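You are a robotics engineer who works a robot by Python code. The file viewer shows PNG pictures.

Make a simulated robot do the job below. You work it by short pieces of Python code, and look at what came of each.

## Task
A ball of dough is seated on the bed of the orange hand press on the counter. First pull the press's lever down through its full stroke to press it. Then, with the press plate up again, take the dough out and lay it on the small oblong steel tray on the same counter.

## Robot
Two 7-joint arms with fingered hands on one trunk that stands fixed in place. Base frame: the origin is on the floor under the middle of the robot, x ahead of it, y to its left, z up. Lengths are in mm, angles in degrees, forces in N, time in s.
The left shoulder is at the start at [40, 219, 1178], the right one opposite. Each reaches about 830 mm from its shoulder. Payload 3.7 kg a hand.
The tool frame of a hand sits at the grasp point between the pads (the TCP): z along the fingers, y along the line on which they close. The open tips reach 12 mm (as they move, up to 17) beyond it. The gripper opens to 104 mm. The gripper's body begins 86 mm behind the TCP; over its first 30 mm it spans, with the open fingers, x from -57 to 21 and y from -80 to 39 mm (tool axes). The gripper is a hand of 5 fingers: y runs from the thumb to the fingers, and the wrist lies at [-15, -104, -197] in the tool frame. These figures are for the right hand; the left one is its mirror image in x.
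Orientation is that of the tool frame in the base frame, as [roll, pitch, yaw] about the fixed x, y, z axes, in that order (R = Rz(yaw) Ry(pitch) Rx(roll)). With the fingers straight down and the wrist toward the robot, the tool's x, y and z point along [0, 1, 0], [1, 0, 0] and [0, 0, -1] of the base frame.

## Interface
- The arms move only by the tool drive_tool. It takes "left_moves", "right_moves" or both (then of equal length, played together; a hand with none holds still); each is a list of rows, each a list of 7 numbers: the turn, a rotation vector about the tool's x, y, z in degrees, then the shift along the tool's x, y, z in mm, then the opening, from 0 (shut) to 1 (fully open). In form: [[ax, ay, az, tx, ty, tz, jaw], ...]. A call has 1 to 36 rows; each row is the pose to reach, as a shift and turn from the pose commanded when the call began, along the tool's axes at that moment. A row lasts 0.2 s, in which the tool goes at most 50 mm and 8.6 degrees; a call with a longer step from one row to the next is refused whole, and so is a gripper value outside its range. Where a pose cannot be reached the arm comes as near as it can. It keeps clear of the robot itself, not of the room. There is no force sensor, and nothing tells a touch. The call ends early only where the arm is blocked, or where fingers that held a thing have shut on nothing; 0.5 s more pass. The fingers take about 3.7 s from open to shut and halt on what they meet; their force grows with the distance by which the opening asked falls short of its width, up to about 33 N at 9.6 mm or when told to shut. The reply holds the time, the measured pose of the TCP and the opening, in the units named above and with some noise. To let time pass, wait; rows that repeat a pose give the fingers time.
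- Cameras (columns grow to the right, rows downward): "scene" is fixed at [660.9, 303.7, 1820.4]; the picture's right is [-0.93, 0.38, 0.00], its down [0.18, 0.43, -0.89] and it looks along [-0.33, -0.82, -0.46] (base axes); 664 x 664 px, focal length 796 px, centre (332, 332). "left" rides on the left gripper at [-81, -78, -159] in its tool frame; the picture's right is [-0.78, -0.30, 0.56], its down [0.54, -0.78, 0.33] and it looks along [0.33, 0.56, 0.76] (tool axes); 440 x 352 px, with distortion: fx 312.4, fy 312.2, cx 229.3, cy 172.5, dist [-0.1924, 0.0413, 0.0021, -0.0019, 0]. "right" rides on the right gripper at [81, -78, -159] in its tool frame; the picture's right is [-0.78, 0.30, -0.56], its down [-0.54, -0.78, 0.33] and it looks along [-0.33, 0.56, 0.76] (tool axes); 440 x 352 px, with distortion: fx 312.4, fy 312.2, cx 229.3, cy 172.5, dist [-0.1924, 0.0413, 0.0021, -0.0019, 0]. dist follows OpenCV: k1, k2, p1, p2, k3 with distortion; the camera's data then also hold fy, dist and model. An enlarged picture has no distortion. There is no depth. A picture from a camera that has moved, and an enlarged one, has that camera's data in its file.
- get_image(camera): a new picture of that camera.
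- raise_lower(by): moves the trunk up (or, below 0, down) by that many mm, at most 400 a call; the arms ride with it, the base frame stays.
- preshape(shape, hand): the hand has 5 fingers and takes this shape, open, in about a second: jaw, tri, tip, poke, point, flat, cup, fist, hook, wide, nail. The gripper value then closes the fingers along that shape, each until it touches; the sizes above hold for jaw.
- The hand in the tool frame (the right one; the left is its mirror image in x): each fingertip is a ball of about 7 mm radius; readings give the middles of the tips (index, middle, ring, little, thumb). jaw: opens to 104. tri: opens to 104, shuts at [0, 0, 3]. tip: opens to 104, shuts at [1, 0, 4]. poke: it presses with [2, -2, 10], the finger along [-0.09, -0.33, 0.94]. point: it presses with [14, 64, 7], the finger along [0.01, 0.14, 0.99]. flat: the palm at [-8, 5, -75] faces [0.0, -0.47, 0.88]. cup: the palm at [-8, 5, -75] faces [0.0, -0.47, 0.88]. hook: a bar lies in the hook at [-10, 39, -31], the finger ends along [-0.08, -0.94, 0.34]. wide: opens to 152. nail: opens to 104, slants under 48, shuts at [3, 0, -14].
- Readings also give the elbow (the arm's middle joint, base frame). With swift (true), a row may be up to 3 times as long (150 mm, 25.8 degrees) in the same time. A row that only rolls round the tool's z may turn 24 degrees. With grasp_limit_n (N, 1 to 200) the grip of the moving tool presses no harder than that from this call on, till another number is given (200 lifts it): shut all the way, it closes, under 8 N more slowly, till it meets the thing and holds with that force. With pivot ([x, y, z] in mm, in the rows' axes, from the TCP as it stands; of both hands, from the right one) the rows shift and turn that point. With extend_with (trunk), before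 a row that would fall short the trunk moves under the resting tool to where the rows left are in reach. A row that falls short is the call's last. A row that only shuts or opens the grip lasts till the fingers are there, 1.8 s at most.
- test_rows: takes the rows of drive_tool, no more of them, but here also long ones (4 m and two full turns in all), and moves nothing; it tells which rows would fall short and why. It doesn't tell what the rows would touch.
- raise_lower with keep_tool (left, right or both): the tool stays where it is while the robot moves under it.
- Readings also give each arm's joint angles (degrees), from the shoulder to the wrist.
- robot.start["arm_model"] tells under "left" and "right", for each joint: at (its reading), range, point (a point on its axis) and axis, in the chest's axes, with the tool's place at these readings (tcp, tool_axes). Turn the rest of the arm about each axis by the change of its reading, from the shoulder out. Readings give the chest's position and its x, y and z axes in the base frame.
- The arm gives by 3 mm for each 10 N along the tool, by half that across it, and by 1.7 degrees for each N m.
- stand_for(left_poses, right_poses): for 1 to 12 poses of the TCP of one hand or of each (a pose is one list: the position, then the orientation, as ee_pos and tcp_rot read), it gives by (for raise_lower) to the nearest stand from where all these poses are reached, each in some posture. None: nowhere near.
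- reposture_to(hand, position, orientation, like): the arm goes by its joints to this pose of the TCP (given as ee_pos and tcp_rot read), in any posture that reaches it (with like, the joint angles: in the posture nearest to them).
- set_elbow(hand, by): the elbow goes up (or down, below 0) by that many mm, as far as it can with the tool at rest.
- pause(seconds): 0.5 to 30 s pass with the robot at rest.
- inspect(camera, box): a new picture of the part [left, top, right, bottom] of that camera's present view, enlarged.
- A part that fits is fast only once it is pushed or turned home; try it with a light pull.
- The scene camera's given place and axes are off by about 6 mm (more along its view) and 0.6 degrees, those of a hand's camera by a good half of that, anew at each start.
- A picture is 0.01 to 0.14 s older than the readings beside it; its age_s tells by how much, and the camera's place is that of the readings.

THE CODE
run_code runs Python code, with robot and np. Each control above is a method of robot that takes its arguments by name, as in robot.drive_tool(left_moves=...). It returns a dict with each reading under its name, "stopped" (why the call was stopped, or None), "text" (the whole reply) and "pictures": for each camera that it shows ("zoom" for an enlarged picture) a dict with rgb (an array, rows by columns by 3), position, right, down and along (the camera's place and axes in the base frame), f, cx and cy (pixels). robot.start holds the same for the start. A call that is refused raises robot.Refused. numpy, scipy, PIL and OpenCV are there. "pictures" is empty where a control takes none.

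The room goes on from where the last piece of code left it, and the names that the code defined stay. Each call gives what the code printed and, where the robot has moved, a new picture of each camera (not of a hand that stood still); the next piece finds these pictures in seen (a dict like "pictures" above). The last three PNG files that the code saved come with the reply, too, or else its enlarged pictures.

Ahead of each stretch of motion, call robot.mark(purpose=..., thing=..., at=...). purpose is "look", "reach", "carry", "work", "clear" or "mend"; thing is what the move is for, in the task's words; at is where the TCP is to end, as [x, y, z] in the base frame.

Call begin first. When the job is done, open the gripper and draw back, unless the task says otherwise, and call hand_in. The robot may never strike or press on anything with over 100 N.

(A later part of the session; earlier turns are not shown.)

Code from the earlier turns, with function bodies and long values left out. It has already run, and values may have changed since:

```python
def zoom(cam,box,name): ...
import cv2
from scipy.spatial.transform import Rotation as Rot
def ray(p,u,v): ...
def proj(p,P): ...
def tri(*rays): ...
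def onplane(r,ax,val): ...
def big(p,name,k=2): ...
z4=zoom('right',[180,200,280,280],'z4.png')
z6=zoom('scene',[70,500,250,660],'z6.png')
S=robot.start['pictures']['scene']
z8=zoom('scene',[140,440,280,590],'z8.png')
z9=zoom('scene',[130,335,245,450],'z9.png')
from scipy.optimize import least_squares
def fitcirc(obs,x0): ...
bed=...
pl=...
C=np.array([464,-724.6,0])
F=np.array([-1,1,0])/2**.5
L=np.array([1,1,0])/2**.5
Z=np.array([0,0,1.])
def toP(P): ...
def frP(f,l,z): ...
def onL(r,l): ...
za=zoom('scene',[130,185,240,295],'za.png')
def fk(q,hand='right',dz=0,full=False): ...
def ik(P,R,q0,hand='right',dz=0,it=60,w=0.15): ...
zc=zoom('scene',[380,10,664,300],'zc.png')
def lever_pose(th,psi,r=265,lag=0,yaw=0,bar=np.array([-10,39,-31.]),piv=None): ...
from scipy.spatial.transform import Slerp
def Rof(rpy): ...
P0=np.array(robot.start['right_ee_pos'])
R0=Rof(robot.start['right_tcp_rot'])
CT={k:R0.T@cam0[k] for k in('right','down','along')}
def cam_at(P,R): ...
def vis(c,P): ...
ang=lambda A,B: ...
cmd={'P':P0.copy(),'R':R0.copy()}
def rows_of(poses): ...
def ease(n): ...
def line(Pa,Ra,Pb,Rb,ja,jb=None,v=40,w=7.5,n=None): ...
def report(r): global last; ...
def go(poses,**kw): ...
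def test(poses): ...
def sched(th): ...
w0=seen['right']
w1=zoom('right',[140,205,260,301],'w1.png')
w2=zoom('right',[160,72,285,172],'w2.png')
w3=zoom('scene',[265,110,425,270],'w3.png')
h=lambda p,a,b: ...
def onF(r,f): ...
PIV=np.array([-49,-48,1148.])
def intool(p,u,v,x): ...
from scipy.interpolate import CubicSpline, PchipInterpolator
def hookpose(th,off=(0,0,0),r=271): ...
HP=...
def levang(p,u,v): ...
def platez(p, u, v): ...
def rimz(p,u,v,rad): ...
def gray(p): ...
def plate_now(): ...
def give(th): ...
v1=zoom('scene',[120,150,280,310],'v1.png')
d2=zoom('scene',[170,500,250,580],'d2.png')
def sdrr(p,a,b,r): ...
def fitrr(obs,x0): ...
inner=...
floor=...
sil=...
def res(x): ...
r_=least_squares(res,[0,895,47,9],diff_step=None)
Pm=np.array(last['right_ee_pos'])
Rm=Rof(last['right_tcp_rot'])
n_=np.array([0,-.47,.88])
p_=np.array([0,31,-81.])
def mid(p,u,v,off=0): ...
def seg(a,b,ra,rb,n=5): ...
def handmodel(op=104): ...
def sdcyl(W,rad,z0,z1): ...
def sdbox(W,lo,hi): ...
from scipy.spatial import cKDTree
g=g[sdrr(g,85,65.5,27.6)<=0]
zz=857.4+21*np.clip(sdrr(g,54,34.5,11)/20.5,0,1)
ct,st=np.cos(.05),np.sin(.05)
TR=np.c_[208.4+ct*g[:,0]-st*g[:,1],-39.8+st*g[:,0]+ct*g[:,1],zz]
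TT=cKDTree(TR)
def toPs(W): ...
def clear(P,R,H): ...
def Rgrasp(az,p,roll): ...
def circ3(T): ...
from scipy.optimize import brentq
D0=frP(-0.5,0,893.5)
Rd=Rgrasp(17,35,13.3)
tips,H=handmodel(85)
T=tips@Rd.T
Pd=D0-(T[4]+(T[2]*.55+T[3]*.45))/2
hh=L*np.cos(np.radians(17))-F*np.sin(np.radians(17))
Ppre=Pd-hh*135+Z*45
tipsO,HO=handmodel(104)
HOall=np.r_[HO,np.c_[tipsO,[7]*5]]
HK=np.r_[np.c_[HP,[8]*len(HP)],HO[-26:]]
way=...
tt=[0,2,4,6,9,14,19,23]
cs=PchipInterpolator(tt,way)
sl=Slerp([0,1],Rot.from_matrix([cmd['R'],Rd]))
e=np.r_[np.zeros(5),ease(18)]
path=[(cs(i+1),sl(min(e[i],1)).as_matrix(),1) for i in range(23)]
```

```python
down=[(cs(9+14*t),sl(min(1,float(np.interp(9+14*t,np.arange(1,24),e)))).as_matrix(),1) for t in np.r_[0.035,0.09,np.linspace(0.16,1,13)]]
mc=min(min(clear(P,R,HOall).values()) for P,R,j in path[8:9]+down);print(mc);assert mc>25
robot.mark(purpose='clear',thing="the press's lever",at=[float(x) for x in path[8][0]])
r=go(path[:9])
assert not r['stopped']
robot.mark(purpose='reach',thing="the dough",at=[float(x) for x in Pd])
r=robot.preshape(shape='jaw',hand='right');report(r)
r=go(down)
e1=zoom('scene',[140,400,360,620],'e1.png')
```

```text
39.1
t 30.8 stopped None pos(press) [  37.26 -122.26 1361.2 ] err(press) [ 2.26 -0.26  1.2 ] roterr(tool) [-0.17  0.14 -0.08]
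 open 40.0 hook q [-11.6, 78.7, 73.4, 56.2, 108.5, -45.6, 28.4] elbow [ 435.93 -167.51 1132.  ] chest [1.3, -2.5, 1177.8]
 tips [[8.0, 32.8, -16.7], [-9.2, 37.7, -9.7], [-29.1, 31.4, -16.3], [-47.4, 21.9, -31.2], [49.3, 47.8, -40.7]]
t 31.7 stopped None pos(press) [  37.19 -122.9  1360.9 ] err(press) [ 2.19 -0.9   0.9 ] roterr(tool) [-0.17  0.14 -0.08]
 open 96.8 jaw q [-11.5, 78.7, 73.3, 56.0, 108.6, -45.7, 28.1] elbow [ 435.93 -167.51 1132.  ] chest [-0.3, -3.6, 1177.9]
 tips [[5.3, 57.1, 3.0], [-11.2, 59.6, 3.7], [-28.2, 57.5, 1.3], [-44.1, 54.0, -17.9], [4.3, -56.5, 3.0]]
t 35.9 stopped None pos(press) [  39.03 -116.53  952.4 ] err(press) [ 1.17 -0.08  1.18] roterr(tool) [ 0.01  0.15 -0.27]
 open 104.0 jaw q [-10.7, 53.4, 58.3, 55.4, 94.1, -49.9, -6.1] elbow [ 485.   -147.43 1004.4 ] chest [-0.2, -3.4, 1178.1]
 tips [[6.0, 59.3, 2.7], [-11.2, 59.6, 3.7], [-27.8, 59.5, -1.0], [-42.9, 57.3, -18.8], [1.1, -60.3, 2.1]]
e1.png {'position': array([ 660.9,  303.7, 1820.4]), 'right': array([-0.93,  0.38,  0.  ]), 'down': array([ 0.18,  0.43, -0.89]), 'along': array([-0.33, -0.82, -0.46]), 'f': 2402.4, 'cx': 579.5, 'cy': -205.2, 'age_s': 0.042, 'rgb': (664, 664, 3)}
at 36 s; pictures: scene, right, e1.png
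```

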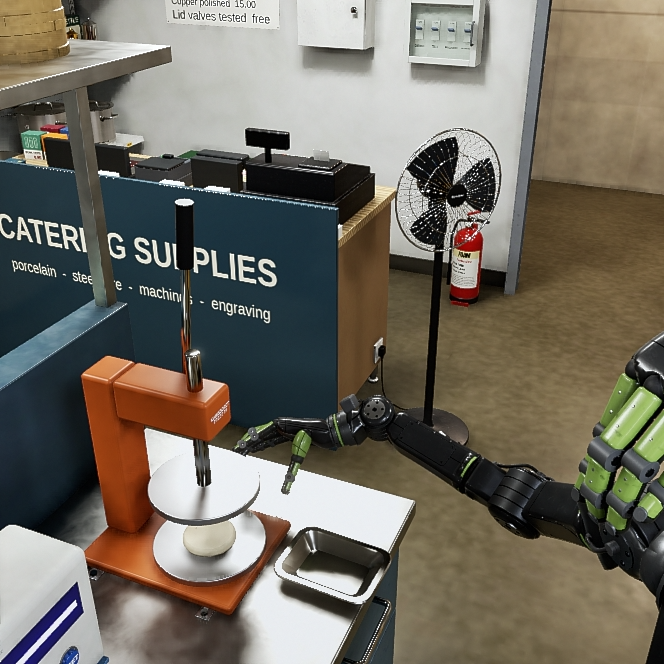

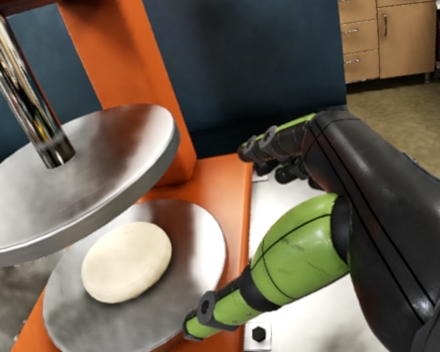

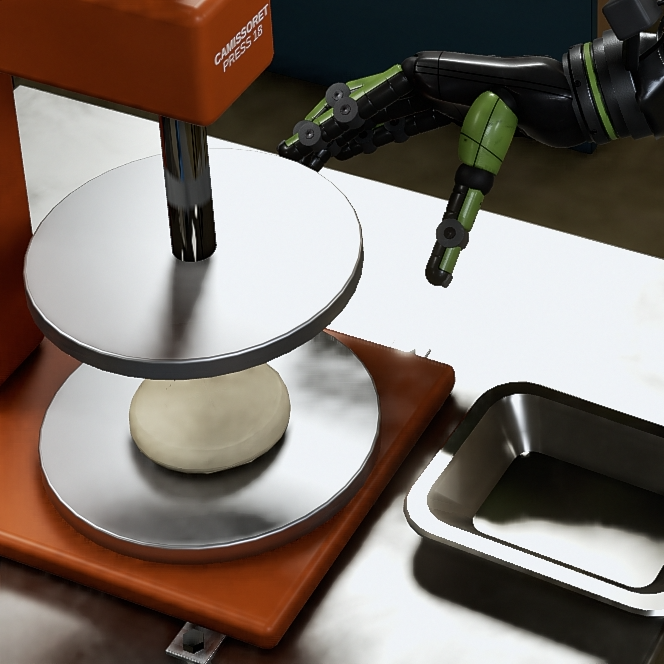

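```python
e0=seen['right'];Pe=np.array(last['right_ee_pos']);Re=Rof(last['right_tcp_rot'])
e2=zoom('right',[35,190,235,350],'e2.png');big(e2,'e2.png')
e3=zoom('scene',[220,410,330,520],'e3.png')
e4=zoom('right',[0,90,220,266],'e4.png');big(e4,'e4.png')
tp=tipsO@Re.T+Pe
print(proj(e3,tp),proj(e2,tp)*2,proj(e2,D0)*2)
```

```text
e2.png {'position': array([ 228.1, -718.8, 1087. ]), 'right': array([-0.62, -0.74, -0.24]), 'down': array([-0.32,  0.52, -0.79]), 'along': array([ 0.71, -0.42, -0.56]), 'f': 581.7, 'cx': 423.9, 'cy': -32.8, 'age_s': 0.026, 'rgb': (351, 440, 3)}
e3.png {'position': array([ 660.9,  303.7, 1820.4]), 'right': array([-0.93,  0.38,  0.  ]), 'down': array([ 0.18,  0.43, -0.89]), 'along': array([-0.33, -0.82, -0.46]), 'f': 4804.8, 'cx': 676.1, 'cy': -470.8, 'age_s': 0.042, 'rgb': (664, 664, 3)}
e4.png {'position': array([ 228.1, -718.8, 1087. ]), 'right': array([-0.62, -0.74, -0.24]), 'down': array([-0.32,  0.52, -0.79]), 'along': array([ 0.71, -0.42, -0.56]), 'f': 544.6, 'cx': 455.9, 'cy': 165.4, 'age_s': 0.026, 'rgb': (351, 440, 3)}
[[ 93.33 273.97]
 [108.89 293.76]
 [134.85 300.07]
 [196.9  270.91]
 [390.89 511.85]] [[ 896.49 -131.17]
 [ 959.34  -82.85]
 [1036.68  -45.08]
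 [1158.31  -25.05]
 [ 701.96  534.21]] [[445.62 248.71]]
at 36 s; pictures: e2.png, e3.png, e4.png
```

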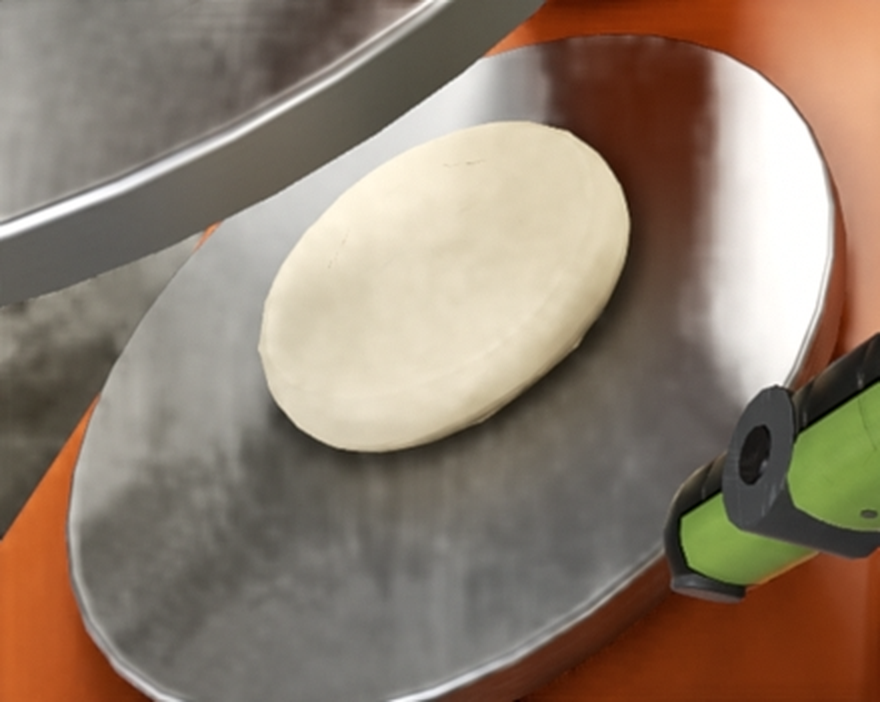

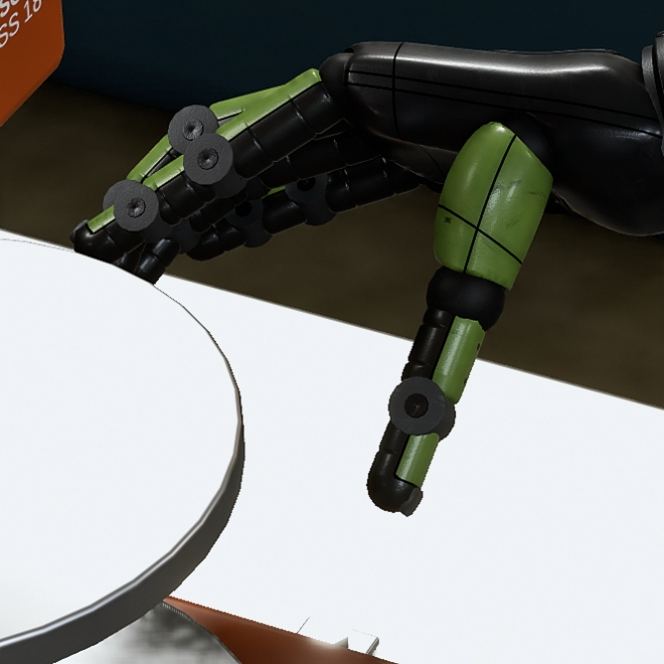

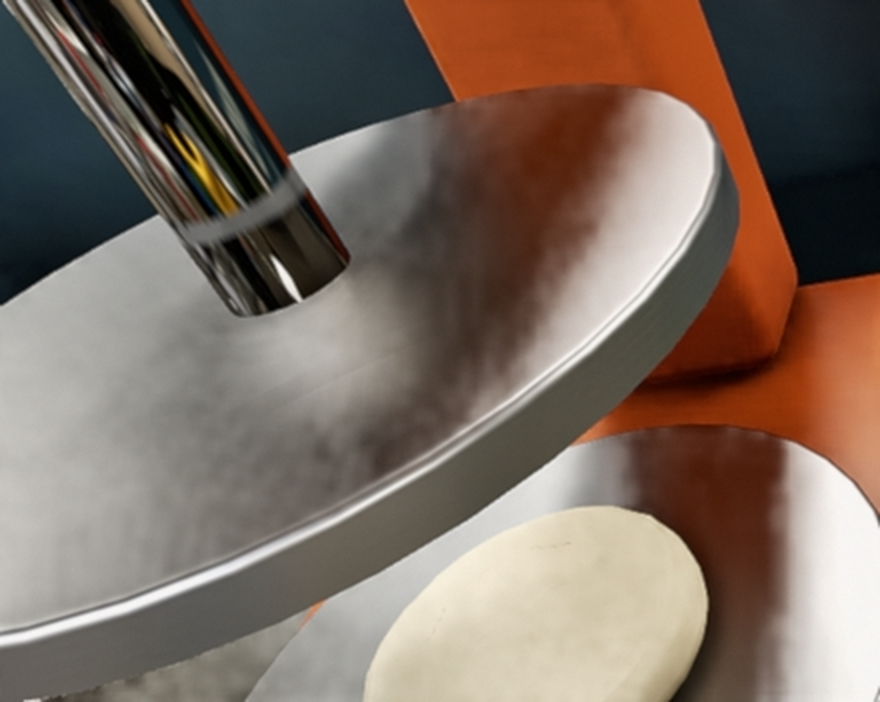

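```python
CTm=np.c_[CT['right'],CT['down'],CT['along']]
def toolpose(p):
    R=np.c_[p['right'],p['down'],p['along']]@np.linalg.inv(CTm);return p['position']-R@CT['position'],R
def corr(p,x):
    k=0 if np.linalg.norm(p['position']-S['position'])<1 else 6
    M=np.c_[p['right'],p['down'],p['along']];M2=M@cv2.Rodrigues(np.radians(x[k:k+3]))[0]
    c={a:b for a,b in p.items() if a!='rgb'};c.update(position=p['position']+M@x[k+3:k+6],right=M2[:,0],down=M2[:,1],along=M2[:,2]);return c
Pw_,Rw_=toolpose(w0)
hk=np.array([[8,33.3,-16.5],[-9.2,37.7,-9.7],[-29.1,31.4,-16.3],[-46.7,21.3,-30.3],[49.5,48.4,-42]])
known=[(e3,(390,488),Re@tipsO[4]+Pe),(e3,(96,241),Re@tipsO[0]+Pe),(w3,(380,549),Rw_@tipsO[4]+Pw_),(w3,(76,388),Rw_@tipsO[0]+Pw_),(zc,(323,577),R0@tipsO[4]+P0),(zc,(100,622),R0@tipsO[0]+P0)]+[(v1,q,Rm@t+Pm) for q,t in zip([(203,241),(167,279),(175,335),(212,392),(278,110)],hk)]+[(e2,(355,267),Re@tipsO[4]+Pe),(w2,(300,290),Rw_@tipsO[0]+Pw_)]
hf=lambda p,qs:[(p,a/2,b/2) for a,b in qs]
bed2=bed+hf(e2,[(485,57),(560,38),(640,35),(730,58),(800,115),(832,210),(822,310),(790,380),(640,570),(520,655),(400,699),(150,696),(90,630),(68,530),(80,450),(115,362),(170,280)])
pl2=pl+hf(e4,[(5,300),(150,217),(300,150),(450,103),(590,84),(680,98),(716,145),(690,235),(600,330),(480,420),(330,510),(170,585),(10,635)])
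plb=hf(e4,[(735,235),(650,375),(560,455),(400,558),(250,632),(100,685)])+[(z8,280,380),(z8,400,360),(z8,150,357)]
sil2=[(d2,*q) for q in sil]+hf(e2,[(258,347),(270,290),(310,228),(370,175),(440,137),(520,121),(570,131),(610,165),(630,220),(618,275),(580,345),(530,385),(480,423),(400,449),(340,449),(300,428),(272,392)])
pairs=[((z6,495,470),(z4,94.5,136.5)),((z6,87,324),(z4,313.5,58.5)),((z6,509,503),(z4,73.5,131)),((z6,461,486),(z4,102,121)),((z6,98,355),(z4,295.5,53)),((z9,358,103),(w1,129.5,75)),((za,328.5,103),(w2,226,48.5)),((za,334,494),(w2,208,303.5)),((z9,440,405),(w1,31,223.5))]
def resid(x):
    cache={}
    def cc(p):
        if id(p) not in cache: cache[id(p)]=corr(p,x)
        return cache[id(p)]
    out=list(x[0:3]/.4)+list(x[3:6]/[4,4,7])+list(x[6:9]/.25)+list(x[9:12]/[2.2,2.2,3.5])
    for p,q,W in known:
        o,d=ray(cc(p),*q);v=W-o;v=v-d*(v@d);out+=[v@p['right']/1.5,v@p['down']/1.5]
    for a,b in pairs:
        o1,d1_=ray(cc(a[0]),*a[1:]);o2,d2_=ray(cc(b[0]),*b[1:]);n=np.cross(d1_,d2_);out.append((o1-o2)@n/np.linalg.norm(n)/2.5)
    for obs,z,rad in((bed2,x[14],x[15]),(pl2,x[16],x[17]),(plb,x[18],x[17]+.5)):
        for p,u,v in obs: out.append((np.linalg.norm(toP(onplane(ray(cc(p),u,v),2,z))[:2]-x[12:14])-rad)/(4 if p is z4 else 2))
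    for p,u,v in sil2:
        o,d=ray(cc(p),u,v);c=frP(*x[19:22]);t=(D0-o)@d+np.linspace(-70,70,561);W=o+np.outer(t,d)-c
        out.append((np.min(np.hypot(np.maximum(np.linalg.norm(W[:,:2],axis=1)-(x[22]-x[23]),0),W[:,2]))-x[23])/1.5)
    return np.array(out)
BA=least_squares(resid,np.r_[np.zeros(12)+1e-3,0.1,0.1,885,95,1008,89.5,995,0.1,0.1,894,45,9]);X=BA.x
print(X[:12]);print('bed/plate',X[12:19]);print('dough',X[19:]);print(np.sqrt(np.diag(np.linalg.inv(BA.jac.T@BA.jac)))[12:]);print(BA.fun.round(1))
for o,x0 in((inner,[208,-42,885,72,55,15,0]),(floor,[208,-42,855,52,35,10,0])): print(fitrr([(corr(p,X),u,v) for p,u,v in o],x0)[0])
```

```text
[-0.35 -0.07 -0.06  0.91  0.09  6.74  0.14 -0.05 -0.08 -1.88  1.34  1.02]
bed/plate [   1.06    3.42  879.4    93.92 1001.77   88.44  989.46]
dough [  1.2    3.08 887.95  44.75   9.43]
[1.11 0.8  1.14 0.44 0.98 0.48 1.14 1.13 0.86 1.14 0.45 1.83]
[-0.9 -0.2 -0.2  0.2  0.   1.   0.6 -0.2 -0.3 -0.9  0.6  0.3  0.2 -0.4
 -0.6  1.1 -1.1  0.3 -1.4 -0.1  0.1  0.   0.6  0.6  0.4 -0.4  0.3 -0.7
  0.9  0.1  0.6  0.4  0.5  0.2  0.4 -0.2 -0.9 -0.3  0.4  0.8  0.2 -0.
  0.4 -0.7 -0.5 -0.6 -0.5 -0.5 -0.3 -0.5 -0.1  0.8  1.2  0.2 -0.5  0.4
  0.6  1.  -0.2 -0.1 -0.3 -0.6 -0.4 -0.3 -0.3 -0.   0.2 -0.1 -0.3 -0.1
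 -0.   0.3 -0.2 -0.   0.1 -0.5  0.3  0.  -0.2 -0.2 -0.  -0.1 -0.2 -0.1
 -0.2  0.   0.4 -0.   0.2 -0.4 -0.5 -0.2  0.8  0.2  0.1  0.  -0.3 -0.2
 -0.2 -0.1  0.2  0.6  0.1 -0.2 -0.4 -0.4  0.2  0.2  0.4 -0.1 -0.4 -0.2
  0.2  0.3 -0.1  0.2  0.1 -0.4 -0.3  0.   0.1  0.4  0.1  0.2 -0.1 -0.2
 -0.3  0.1 -0.   0.1 -0.  -0.1 -0.5  0.1  0.4  0.1 -0.1 -0.3 -0.2 -0.1
  0.2  0.2  0.  -0.2 -0.   0.2  0.3 -0.   0.3 -0.1  0.3 -0.6  0.1  0.2
  0.4  0.  -0.3]
[207.59 -39.39 870.13  74.62  55.07  21.56   0.05]
[207.37 -39.45 848.79  54.22  34.49  12.32   0.04]
at 36 s; pictures: none, as the robot has not moved
```

```python
SH=frP(1.1,3.3,-5.3)-C
D0=frP(*X[19:22])
tips,H=handmodel(85);T=tips@Rd.T
Pd=D0-(T[4]+(T[2]*.55+T[3]*.45))/2;Pd[2]=887.6-(tipsO@Rd.T)[:,2].min()
print(toP(Pd),toPs(T+Pd),toPs(tipsO@Rd.T+Pd))
bias=np.array(last['right_ee_pos'])-cmd['P'];bias*=0.7
def ddough(P,R,H,c=None):
    W=H[:,:3]@R.T+P-(D0 if c is None else c);return (np.hypot(np.maximum(np.linalg.norm(W[:,:2],axis=1)-36,0),W[:,2])-9-H[:,3])
way=np.array([cmd['P']+bias,Pd-hh*70+Z*20,Pd-hh*20+Z*6,Pd]);cs=PchipInterpolator([0,.5,.85,1],way)
inp=[(cs(t),Rd,1) for t in ease(10)]
for P,R,j in inp: print(toP(P).round(),clear(P-SH,R,HOall),ddough(P,R,HOall).min().round(1))
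assert min(min(clear(P-SH,R,HOall).values()) for P,R,j in inp)>0 and min(ddough(P,R,HOall).min() for P,R,j in inp)>3
robot.mark(purpose='reach',thing="the dough",at=[float(x) for x in Pd])
r=go([(P-bias,R,j) for P,R,j in inp])
g1=zoom('scene',[160,450,300,590],'g1.png')
g2=zoom('right',[130,130,400,346],'g2.png');big(g2,'g2.png')
```

```text
[  0.09  15.73 902.36] [[-46.72   7.76 917.02]
 [-47.58  -1.84 902.98]
 [-46.8  -15.4  891.54]
 [-39.05 -37.25 889.14]
 [ 45.7   31.38 889.79]] [[-55.56   5.06 919.21]
 [-56.42  -4.54 905.17]
 [-55.64 -18.1  893.73]
 [-46.55 -40.6  891.8 ]
 [ 54.54  34.09 887.6 ]]
[  37. -109.  948.] {'plate': 35.2, 'bed': 57.3, 'base': 56.6, 'col': 120.7, 'head': 160.1, 'lever': 170.9, 'tray': 63.7} 88.5
[ 34. -98. 942.] {'plate': 30.4, 'bed': 47.3, 'base': 51.0, 'col': 111.3, 'head': 152.2, 'lever': 169.7, 'tray': 59.6} 77.2
[ 30. -84. 936.] {'plate': 25.0, 'bed': 36.4, 'base': 44.3, 'col': 99.9, 'head': 141.7, 'lever': 168.4, 'tray': 56.3} 63.4
[ 26. -68. 929.] {'plate': 18.8, 'bed': 27.4, 'base': 37.4, 'col': 87.8, 'head': 130.5, 'lever': 167.1, 'tray': 53.9} 48.5
[ 21. -51. 922.] {'plate': 14.1, 'bed': 20.9, 'base': 30.9, 'col': 76.4, 'head': 119.6, 'lever': 165.3, 'tray': 53.0} 34.1
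[ 15. -34. 917.] {'plate': 8.0, 'bed': 15.4, 'base': 25.4, 'col': 67.1, 'head': 109.6, 'lever': 162.7, 'tray': 53.9} 21.7
[ 10. -17. 912.] {'plate': 5.8, 'bed': 10.7, 'base': 20.7, 'col': 60.5, 'head': 101.7, 'lever': 161.2, 'tray': 56.3} 12.9
[  6.  -2. 908.] {'plate': 6.6, 'bed': 6.6, 'base': 16.6, 'col': 56.0, 'head': 96.7, 'lever': 161.5, 'tray': 52.2} 8.9
[  2.   9. 905.] {'plate': 8.2, 'bed': 3.2, 'base': 13.2, 'col': 52.7, 'head': 94.3, 'lever': 162.8, 'tray': 49.0} 8.3
[  0.  16. 902.] {'plate': 10.0, 'bed': 0.9, 'base': 10.9, 'col': 50.5, 'head': 93.4, 'lever': 164.1, 'tray': 47.1} 7.6
t 38.4 stopped None pos(press) [  0.21  14.07 901.7 ] err(press) [ 0.95 -1.71  0.17] roterr(tool) [ 0.09  0.15 -0.01]
 open 104.0 jaw q [4.0, 48.0, 35.4, 58.2, 85.7, -34.7, 2.0] elbow [466.48 -92.84 976.1 ] chest [0.7, -2.8, 1177.8]
 tips [[6.0, 59.3, 2.7], [-11.2, 59.6, 3.7], [-27.8, 59.5, -1.0], [-42.9, 57.3, -18.8], [2.3, -59.3, 1.3]]
g1.png {'position': array([ 660.9,  303.7, 1820.4]), 'right': array([-0.93,  0.38,  0.  ]), 'down': array([ 0.18,  0.43, -0.89]), 'along': array([-0.33, -0.82, -0.46]), 'f': 3775.2, 'cx': 815.8, 'cy': -559.7, 'age_s': 0.05, 'rgb': (664, 664, 3)}
g2.png {'position': array([ 348.4, -653.4, 1036.3]), 'right': array([-0.62, -0.74, -0.24]), 'down': array([-0.32,  0.52, -0.79]), 'along': array([ 0.71, -0.42, -0.56]), 'f': 449.0, 'cx': 156.4, 'cy': 65.8, 'age_s': 0.034, 'rgb': (351, 440, 3)}
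at 38 s; pictures: scene, right, g1.png, g2.png
```

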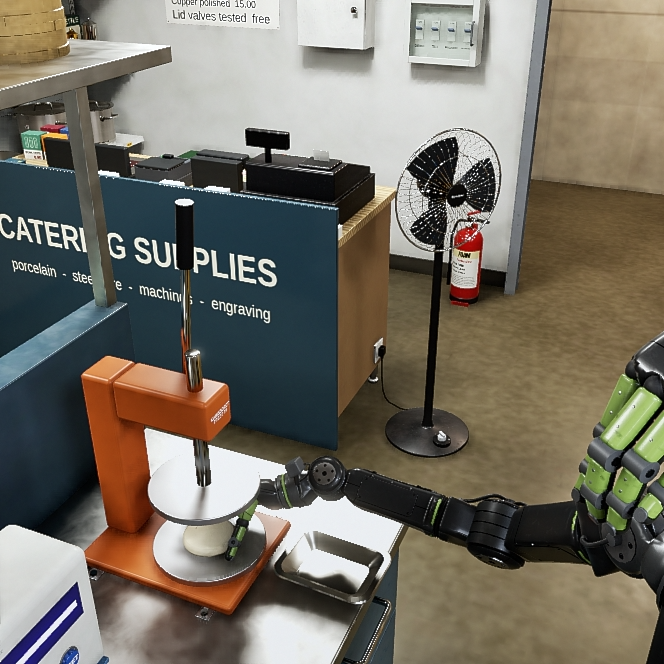

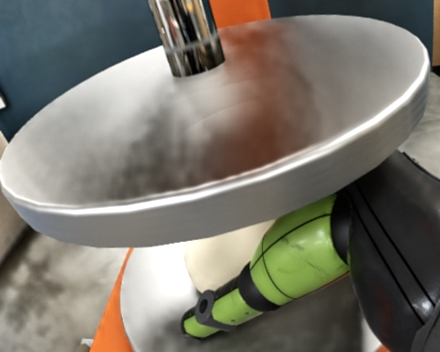

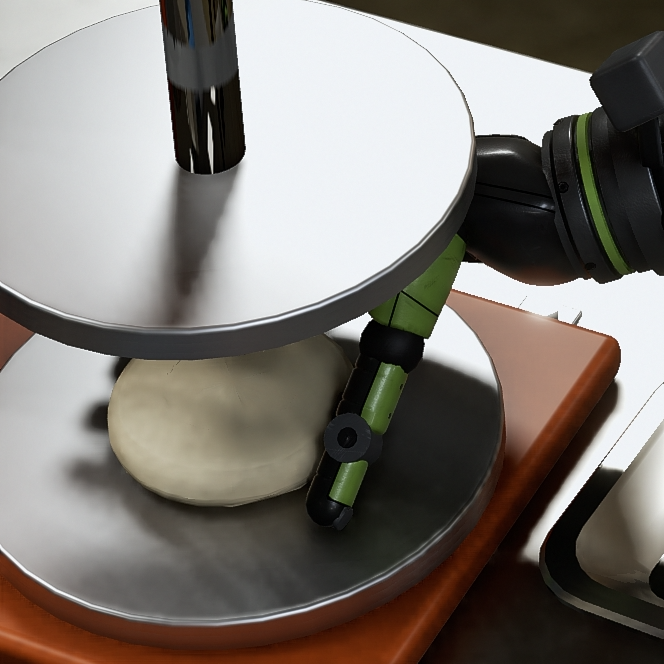

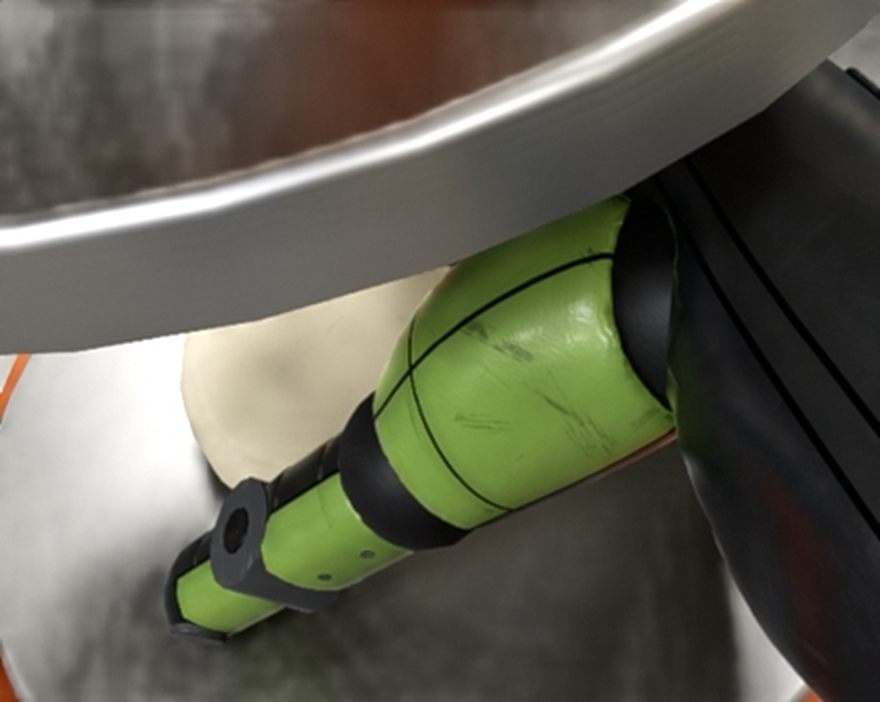

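```python
Pc=cmd['P'].copy()
r=go([(Pc-Z*0.5+L*.5,Rd,.94),(Pc-Z*1.1+L,Rd,.88),(Pc-Z*1.7+L,Rd,.82),(Pc-Z*1.7+L,Rd,.73)],grasp_limit_n=12)
def tipsP(): return toPs(np.array(last['right_fingertips'])@Rof(last['right_tcp_rot']).T+np.array(last['right_ee_pos']))
W=tipsP();print(W,np.hypot(W[:,0]-1.2,W[:,1]-3.1))
g1=zoom('scene',[160,450,300,590],'g1.png')
g2=zoom('right',[130,130,400,346],'g2.png');big(g2,'g2.png')
```

```text
t 40.5 stopped None pos(press) [  0.35  14.5  900.2 ] err(press) [ 1.09 -2.29  0.37] roterr(tool) [-0.09 -0.03 -0.35]
 open 81.2 jaw q [4.0, 47.7, 35.5, 58.3, 85.7, -34.4, 1.5] elbow [465.91 -93.69 971.4 ] chest [1.1, -3.0, 1177.8]
 tips [[6.3, 41.2, 5.0], [-11.1, 49.9, 4.1], [-28.2, 47.6, -0.1], [-43.1, 48.9, -14.5], [1.5, -34.0, 5.8]]
[[-39.68  10.41 912.14]
 [-47.76  -3.25 900.85]
 [-44.38 -16.09 889.05]
 [-40.57 -36.19 885.54]
 [ 29.87  29.31 890.14]] [41.53 49.37 49.46 57.35 38.84]
g1.png {'position': array([ 660.9,  303.7, 1820.4]), 'right': array([-0.93,  0.38,  0.  ]), 'down': array([ 0.18,  0.43, -0.89]), 'along': array([-0.33, -0.82, -0.46]), 'f': 3775.2, 'cx': 815.8, 'cy': -559.7, 'age_s': 0.036, 'rgb': (664, 664, 3)}
g2.png {'position': array([ 348.1, -652.5, 1034.4]), 'right': array([-0.62, -0.74, -0.24]), 'down': array([-0.32,  0.52, -0.8 ]), 'along': array([ 0.71, -0.42, -0.56]), 'f': 449.0, 'cx': 156.4, 'cy': 65.8, 'age_s': 0.041, 'rgb': (351, 440, 3)}
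at 41 s; pictures: scene, right, g1.png, g2.png
```

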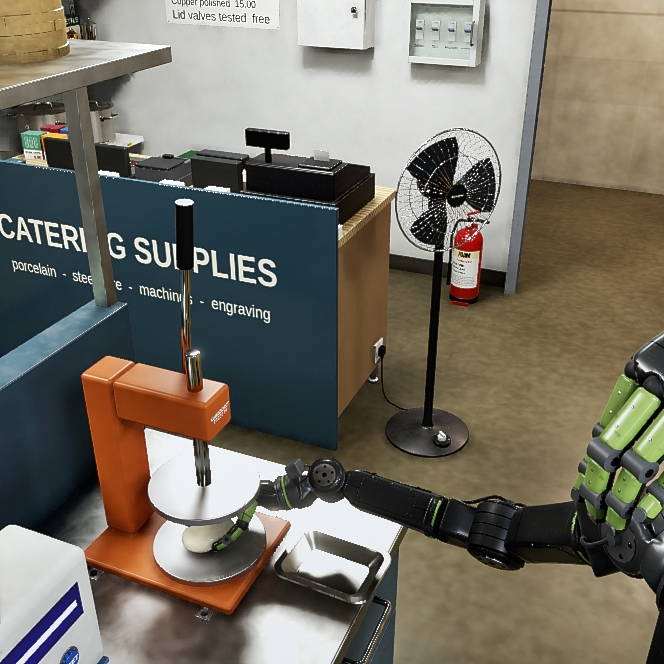

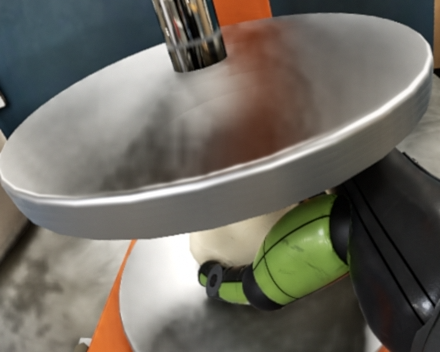

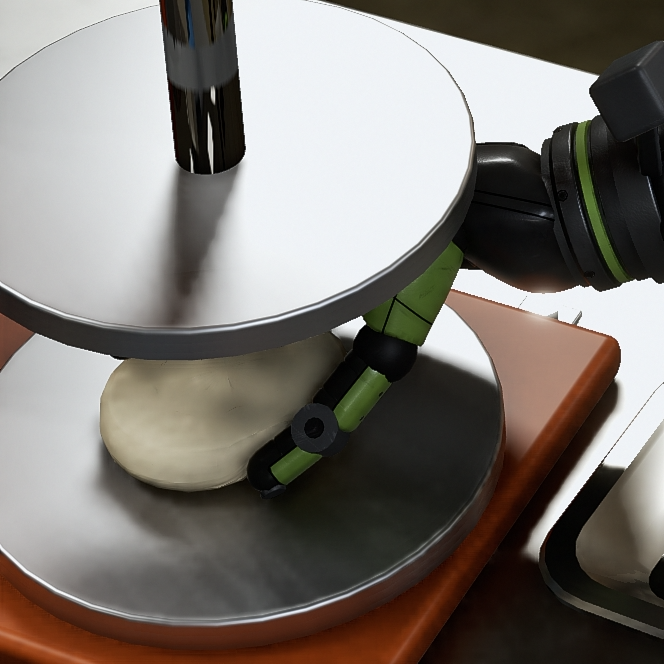

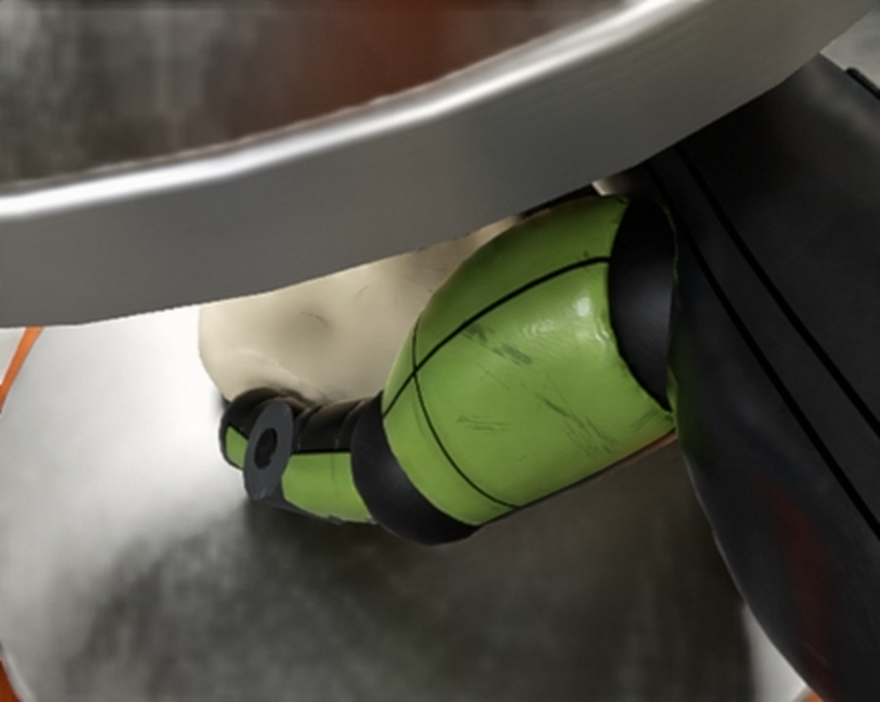

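```python
_,Hc=handmodel(76);Hc=np.r_[Hc,np.c_[np.array(last['right_fingertips']),[7]*5]]
Pc=cmd['P'].copy()
lift=[(Pc+f*F+l*L+z*Z,Rd,.73) for f,l,z in [(0,0,2.5),(2,-1.5,6),(8,-6,10),(18,-12,14),(28,-17,17)]]
for P,R,j in lift: print(clear(P-SH,R,Hc))
assert min(clear(P-SH,R,Hc)['plate'] for P,R,j in lift)>3
robot.mark(purpose='carry',thing="the dough",at=[float(x) for x in frP(207,-27,880)])
r=go(lift)
print(tipsP())
g1=zoom('scene',[160,450,300,590],'g1.png')
g2=zoom('right',[130,130,400,346],'g2.png');big(g2,'g2.png')
```

```text
{'plate': 9.7, 'bed': 0.6, 'base': 10.6, 'col': 58.1, 'head': 92.7, 'lever': 163.9, 'tray': 47.2}
{'plate': 6.8, 'bed': 4.1, 'base': 14.1, 'col': 60.1, 'head': 92.5, 'lever': 161.1, 'tray': 50.1}
{'plate': 3.4, 'bed': 8.1, 'base': 18.1, 'col': 66.1, 'head': 95.8, 'lever': 159.2, 'tray': 52.9}
{'plate': 1.1, 'bed': 12.1, 'base': 22.1, 'col': 76.1, 'head': 103.2, 'lever': 159.1, 'tray': 55.7}
{'plate': -0.4, 'bed': 15.1, 'base': 25.1, 'col': 86.1, 'head': 111.6, 'lever': 160.7, 'tray': 56.4}
Traceback (most recent call last):
  File "code36", line 6, in <module>
    assert min(clear(P-SH,R,Hc)['plate'] for P,R,j in lift)>3
           ^^^^^^^^^^^^^^^^^^^^^^^^^^^^^^^^^^^^^^^^^^^^^^^^^^
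AssertionError
at 41 s; pictures: none, as the robot has not moved
```

```python
lift=[(Pc+f*F+l*L+z*Z,Rd,.73) for f,l,z in [(0,0,2.5),(2,-1.5,5.5),(8,-6,7.5),(18,-13,8.5),(28,-19,9.5)]]
print([clear(P-SH,R,Hc)['plate'] for P,R,j in lift])
assert min(clear(P-SH,R,Hc)['plate'] for P,R,j in lift)>3
robot.mark(purpose='carry',thing="the dough",at=[float(x) for x in frP(207,-27,880)])
r=go(lift)
print(tipsP())
g1=zoom('scene',[160,450,300,590],'g1.png')
g2=zoom('right',[130,130,400,346],'g2.png');big(g2,'g2.png')
```

```text
[9.7, 7.3, 5.9, 6.6, 7.3]
t 42.6 stopped None pos(press) [ 28.92  -4.74 910.1 ] err(press) [ 1.66 -2.52  0.77] roterr(tool) [-0.17  0.13 -0.21]
 open 51.3 jaw q [-5.8, 46.5, 41.9, 67.4, 84.5, -35.4, 6.8] elbow [ 493.84 -113.28  966.9 ] chest [0.7, -3.1, 1177.7]
 tips [[5.0, 30.4, 4.2], [-11.5, 34.9, 3.8], [-27.3, 31.7, 0.7], [-42.4, 30.8, -12.6], [-0.2, -33.8, 2.9]]
[[ -0.8   -7.24 918.89]
 [ -5.11 -18.77 907.01]
 [ -1.26 -29.7  895.38]
 [  4.22 -48.46 890.51]
 [ 59.27   6.92 900.4 ]]
g1.png {'position': array([ 660.9,  303.7, 1820.4]), 'right': array([-0.93,  0.38,  0.  ]), 'down': array([ 0.18,  0.43, -0.89]), 'along': array([-0.33, -0.82, -0.46]), 'f': 3775.2, 'cx': 815.8, 'cy': -559.7, 'age_s': 0.032, 'rgb': (664, 664, 3)}
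g2.png {'position': array([ 314.8, -645.6, 1043.8]), 'right': array([-0.63, -0.74, -0.24]), 'down': array([-0.32,  0.52, -0.79]), 'along': array([ 0.71, -0.42, -0.56]), 'f': 449.0, 'cx': 156.4, 'cy': 65.8, 'age_s': 0.016, 'rgb': (351, 440, 3)}
at 43 s; pictures: scene, right, g1.png, g2.png
```

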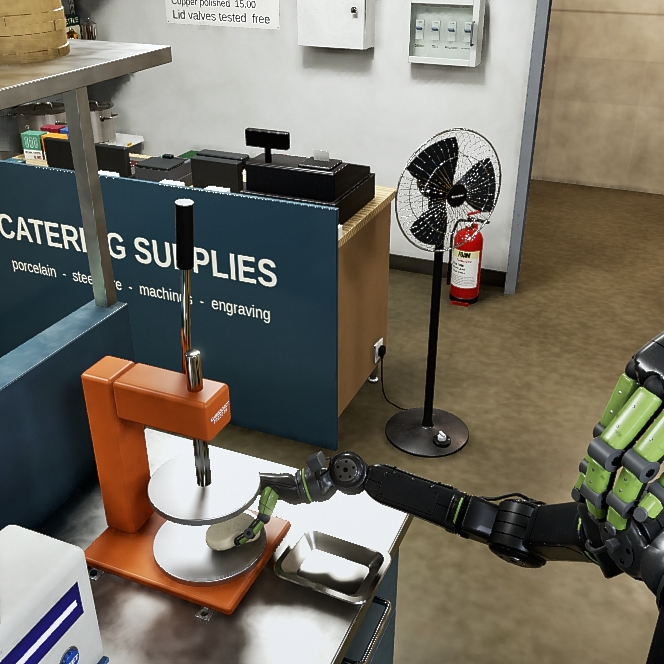

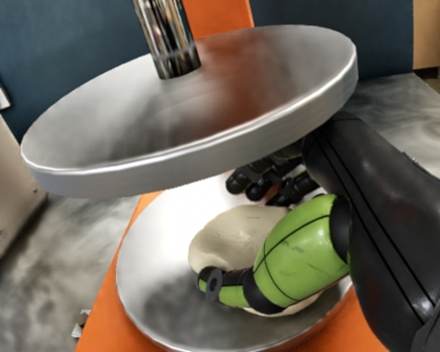

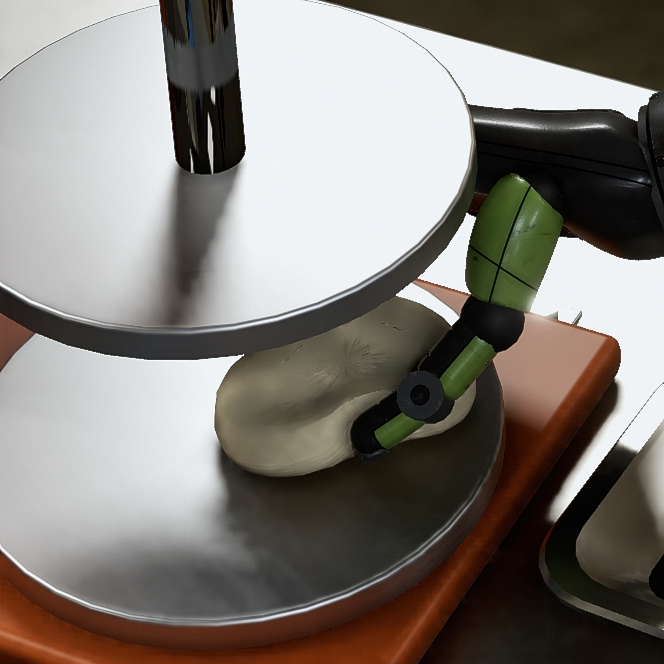

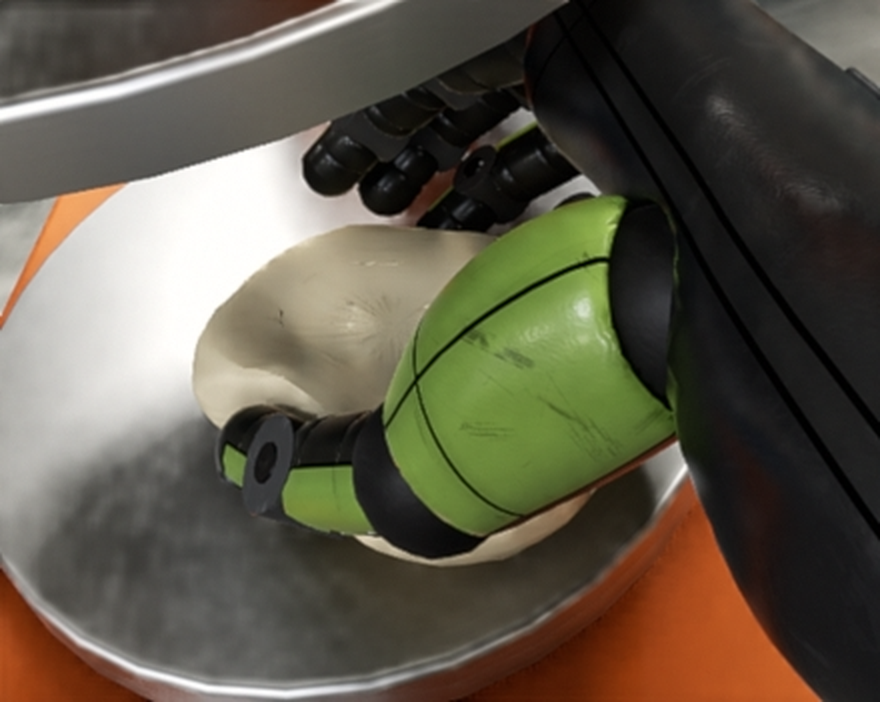

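```python
Pc2=cmd['P'].copy()
r=go([(Pc2+F*1.5,Rd,.73),(Pc2+F*3,Rd,.73),(Pc2+F*4.5,Rd,.73),(Pc2+F*6,Rd,.73)],grasp_limit_n=4)
print(tipsP())
g1=zoom('scene',[180,480,290,590],'g1.png')
g2=zoom('right',[130,130,400,346],'g2.png');big(g2,'g2.png')
```

```text
t 43.8 stopped None pos(press) [ 32.95  -4.24 910.3 ] err(press) [-0.31 -2.02  0.97] roterr(tool) [-0.11  0.09 -0.37]
 open 51.3 jaw q [-7.2, 45.9, 42.6, 69.0, 84.0, -35.4, 7.9] elbow [ 498.44 -119.71  968.1 ] chest [0.9, -3.2, 1177.8]
 tips [[5.0, 30.4, 4.2], [-11.5, 34.9, 3.8], [-27.9, 29.6, 0.2], [-41.6, 29.5, -12.1], [1.5, -34.0, 3.7]]
[[  3.24  -6.67 919.13]
 [ -1.11 -18.21 907.27]
 [  4.82 -29.31 894.96]
 [  9.18 -46.72 890.87]
 [ 63.23   9.01 901.4 ]]
g1.png {'position': array([ 660.9,  303.7, 1820.4]), 'right': array([-0.93,  0.38,  0.  ]), 'down': array([ 0.18,  0.43, -0.89]), 'along': array([-0.33, -0.82, -0.46]), 'f': 4804.8, 'cx': 917.5, 'cy': -893.4, 'age_s': 0.036, 'rgb': (664, 664, 3)}
g2.png {'position': array([ 311.3, -641.9, 1044.5]), 'right': array([-0.62, -0.74, -0.24]), 'down': array([-0.31,  0.52, -0.79]), 'along': array([ 0.72, -0.42, -0.56]), 'f': 449.0, 'cx': 156.4, 'cy': 65.8, 'age_s': 0.02, 'rgb': (351, 440, 3)}
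at 44 s; pictures: scene, right, g1.png, g2.png
```

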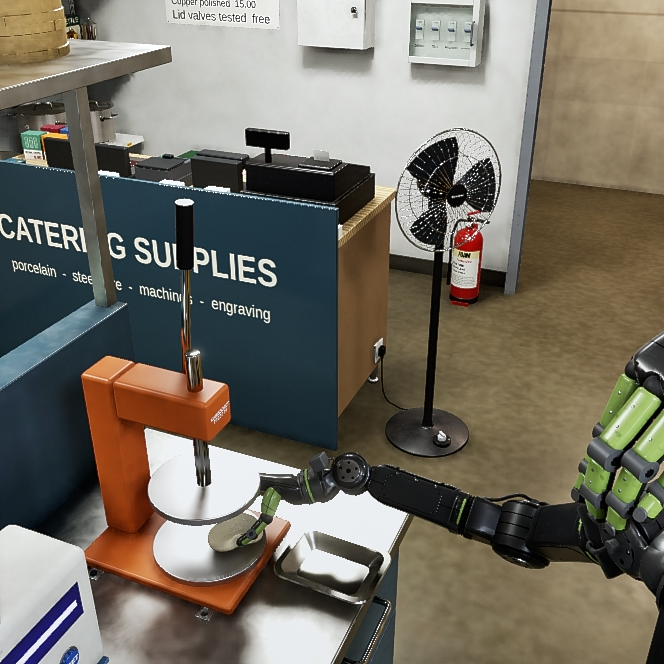

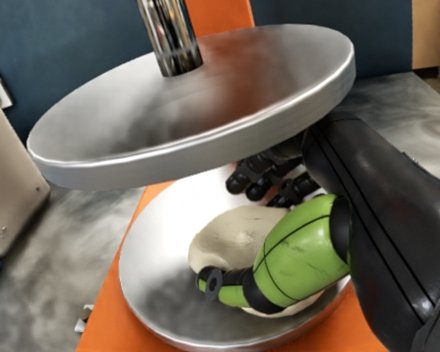

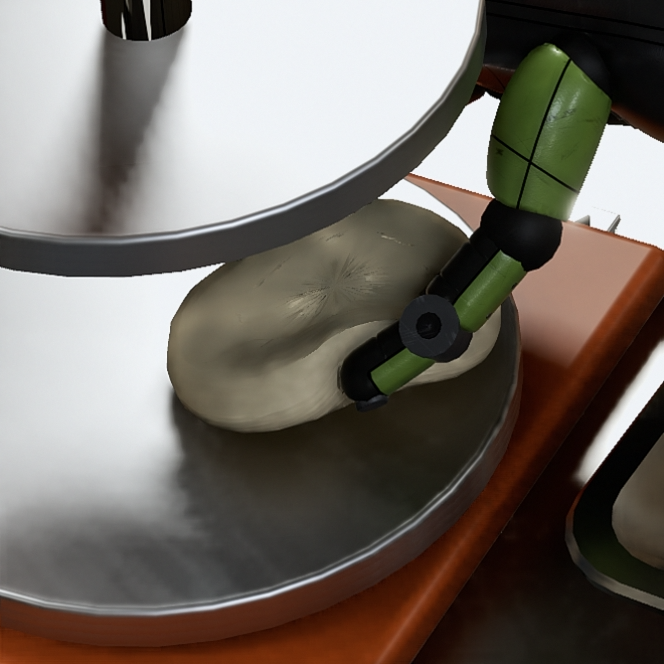

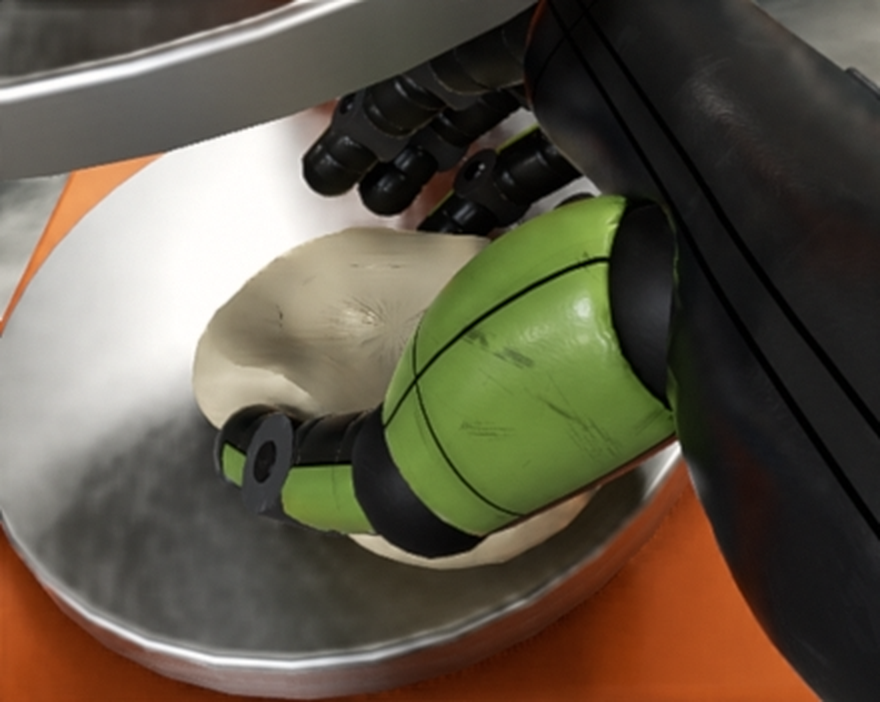

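```python
c1=corr(g1,X);c2=corr(g2,X)
o1=np.array([toP(onplane(ray(c1,*q),2,893)) for q in [(168,350),(178,400),(215,425),(265,432),(330,410),(420,383),(480,360),(500,330),(465,238),(420,207),(380,200),(230,263),(185,300)]])
o2=np.array([toP(onplane(ray(c2,a/2,b/2),2,893)) for a,b in [(193,375),(215,310),(280,255),(350,228),(480,236),(590,495),(530,550),(450,569),(390,560),(350,535),(215,425)]])
print(o1[:,:2].round().tolist());print(o2[:,:2].round().tolist())
print(cv2.fitEllipse(o1[:,:2].astype(np.float32)),cv2.fitEllipse(o2[:,:2].astype(np.float32)))
_,Hc=handmodel(55);Hc=np.r_[Hc,np.c_[np.array(last['right_fingertips']),[7]*5]]
for f,l,z in [(10,-8,2),(20,-16,5),(28,-22,9),(28,-22,14),(34,-24,16),(45,-26,18)]:
    print(f,l,z,clear(cmd['P']+f*F+l*L+z*Z-SH,Rd,Hc))
```

```text
[[4.0, 13.0], [17.0, 29.0], [31.0, 33.0], [45.0, 31.0], [57.0, 16.0], [74.0, -2.0], [85.0, -17.0], [85.0, -29.0], [58.0, -59.0], [40.0, -66.0], [28.0, -64.0], [2.0, -24.0], [-2.0, -6.0]]
[[38.0, 30.0], [19.0, 28.0], [2.0, 13.0], [-5.0, -4.0], [4.0, -37.0], [73.0, -52.0], [83.0, -41.0], [85.0, -27.0], [83.0, -16.0], [78.0, -9.0], [52.0, 22.0]]
((40.72675323486328, -17.578754425048828), (79.37196350097656, 102.9319076538086), 28.19500732421875) ((39.258460998535156, -17.263839721679688), (80.16693115234375, 100.26968383789062), 40.02572250366211)
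10 -8 2 {'plate': 8.6, 'bed': 5.0, 'base': 15.0, 'col': 115.7, 'head': 129.9, 'lever': 173.9, 'tray': 48.3}
20 -16 5 {'plate': 9.1, 'bed': 8.0, 'base': 18.0, 'col': 126.1, 'head': 138.1, 'lever': 177.6, 'tray': 43.6}
28 -22 9 {'plate': 10.6, 'bed': 12.0, 'base': 22.0, 'col': 134.2, 'head': 137.4, 'lever': 179.6, 'tray': 41.2}
28 -22 14 {'plate': 6.1, 'bed': 17.0, 'base': 27.0, 'col': 134.2, 'head': 132.8, 'lever': 175.6, 'tray': 45.1}
34 -24 16 {'plate': 7.6, 'bed': 19.0, 'base': 29.0, 'col': 140.3, 'head': 132.8, 'lever': 177.4, 'tray': 43.5}
45 -26 18 {'plate': 9.4, 'bed': 21.0, 'base': 31.0, 'col': 151.3, 'head': 134.2, 'lever': 182.3, 'tray': 40.9}
at 44 s; pictures: none, as the robot has not moved
```

```python
Dt=Rof(last['right_tcp_rot']).T@(frP(41,-17,891)-np.array(last['right_ee_pos']));print(Dt)
Pc3=cmd['P'].copy()
pp=[(Pc3+f*F+l*L+z*Z,Rd,.73) for f,l,z in [(5,-3,1.5),(13,-8,3.5),(22,-13,7),(31,-17,11.5)]]
print([clear(P-SH,R,Hc)['plate'] for P,R,j in pp])
assert min(clear(P-SH,R,Hc)['plate'] for P,R,j in pp)>3
r=go(pp)
print(tipsP())
g1=zoom('scene',[190,475,310,595],'g1.png')
g2=zoom('right',[130,130,400,346],'g2.png');big(g2,'g2.png')
```

```text
[-22.93  -8.44  -1.72]
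[7.3, 7.2, 6.6, 7.4]
t 45.2 stopped None pos(press) [ 63.78 -21.07 922.4 ] err(press) [-0.48 -1.85  1.57] roterr(tool) [ 0.01  0.15 -0.27]
 open 70.0 jaw q [-16.3, 44.2, 48.6, 77.1, 84.3, -36.2, 11.8] elbow [ 526.79 -141.    964.9 ] chest [0.7, -3.1, 1177.8]
 tips [[6.2, 40.2, 4.0], [-10.2, 42.2, 3.9], [-28.2, 43.2, 0.8], [-40.9, 39.6, -11.5], [0.3, -42.7, 4.1]]
[[ 25.02 -25.67 934.52]
 [ 22.9  -36.19 921.96]
 [ 22.78 -49.64 909.56]
 [ 30.4  -65.47 905.43]
 [102.03  -5.81 910.38]]
g1.png {'position': array([ 660.9,  303.7, 1820.4]), 'right': array([-0.93,  0.38,  0.  ]), 'down': array([ 0.18,  0.43, -0.89]), 'along': array([-0.33, -0.82, -0.46]), 'f': 4404.4, 'cx': 785.7, 'cy': -791.3, 'age_s': 0.04, 'rgb': (664, 664, 3)}
g2.png {'position': array([ 277.9, -634.5, 1055.1]), 'right': array([-0.62, -0.74, -0.24]), 'down': array([-0.32,  0.52, -0.79]), 'along': array([ 0.71, -0.42, -0.56]), 'f': 449.0, 'cx': 156.4, 'cy': 65.8, 'age_s': 0.024, 'rgb': (351, 440, 3)}
at 45 s; pictures: scene, right, g1.png, g2.png
```

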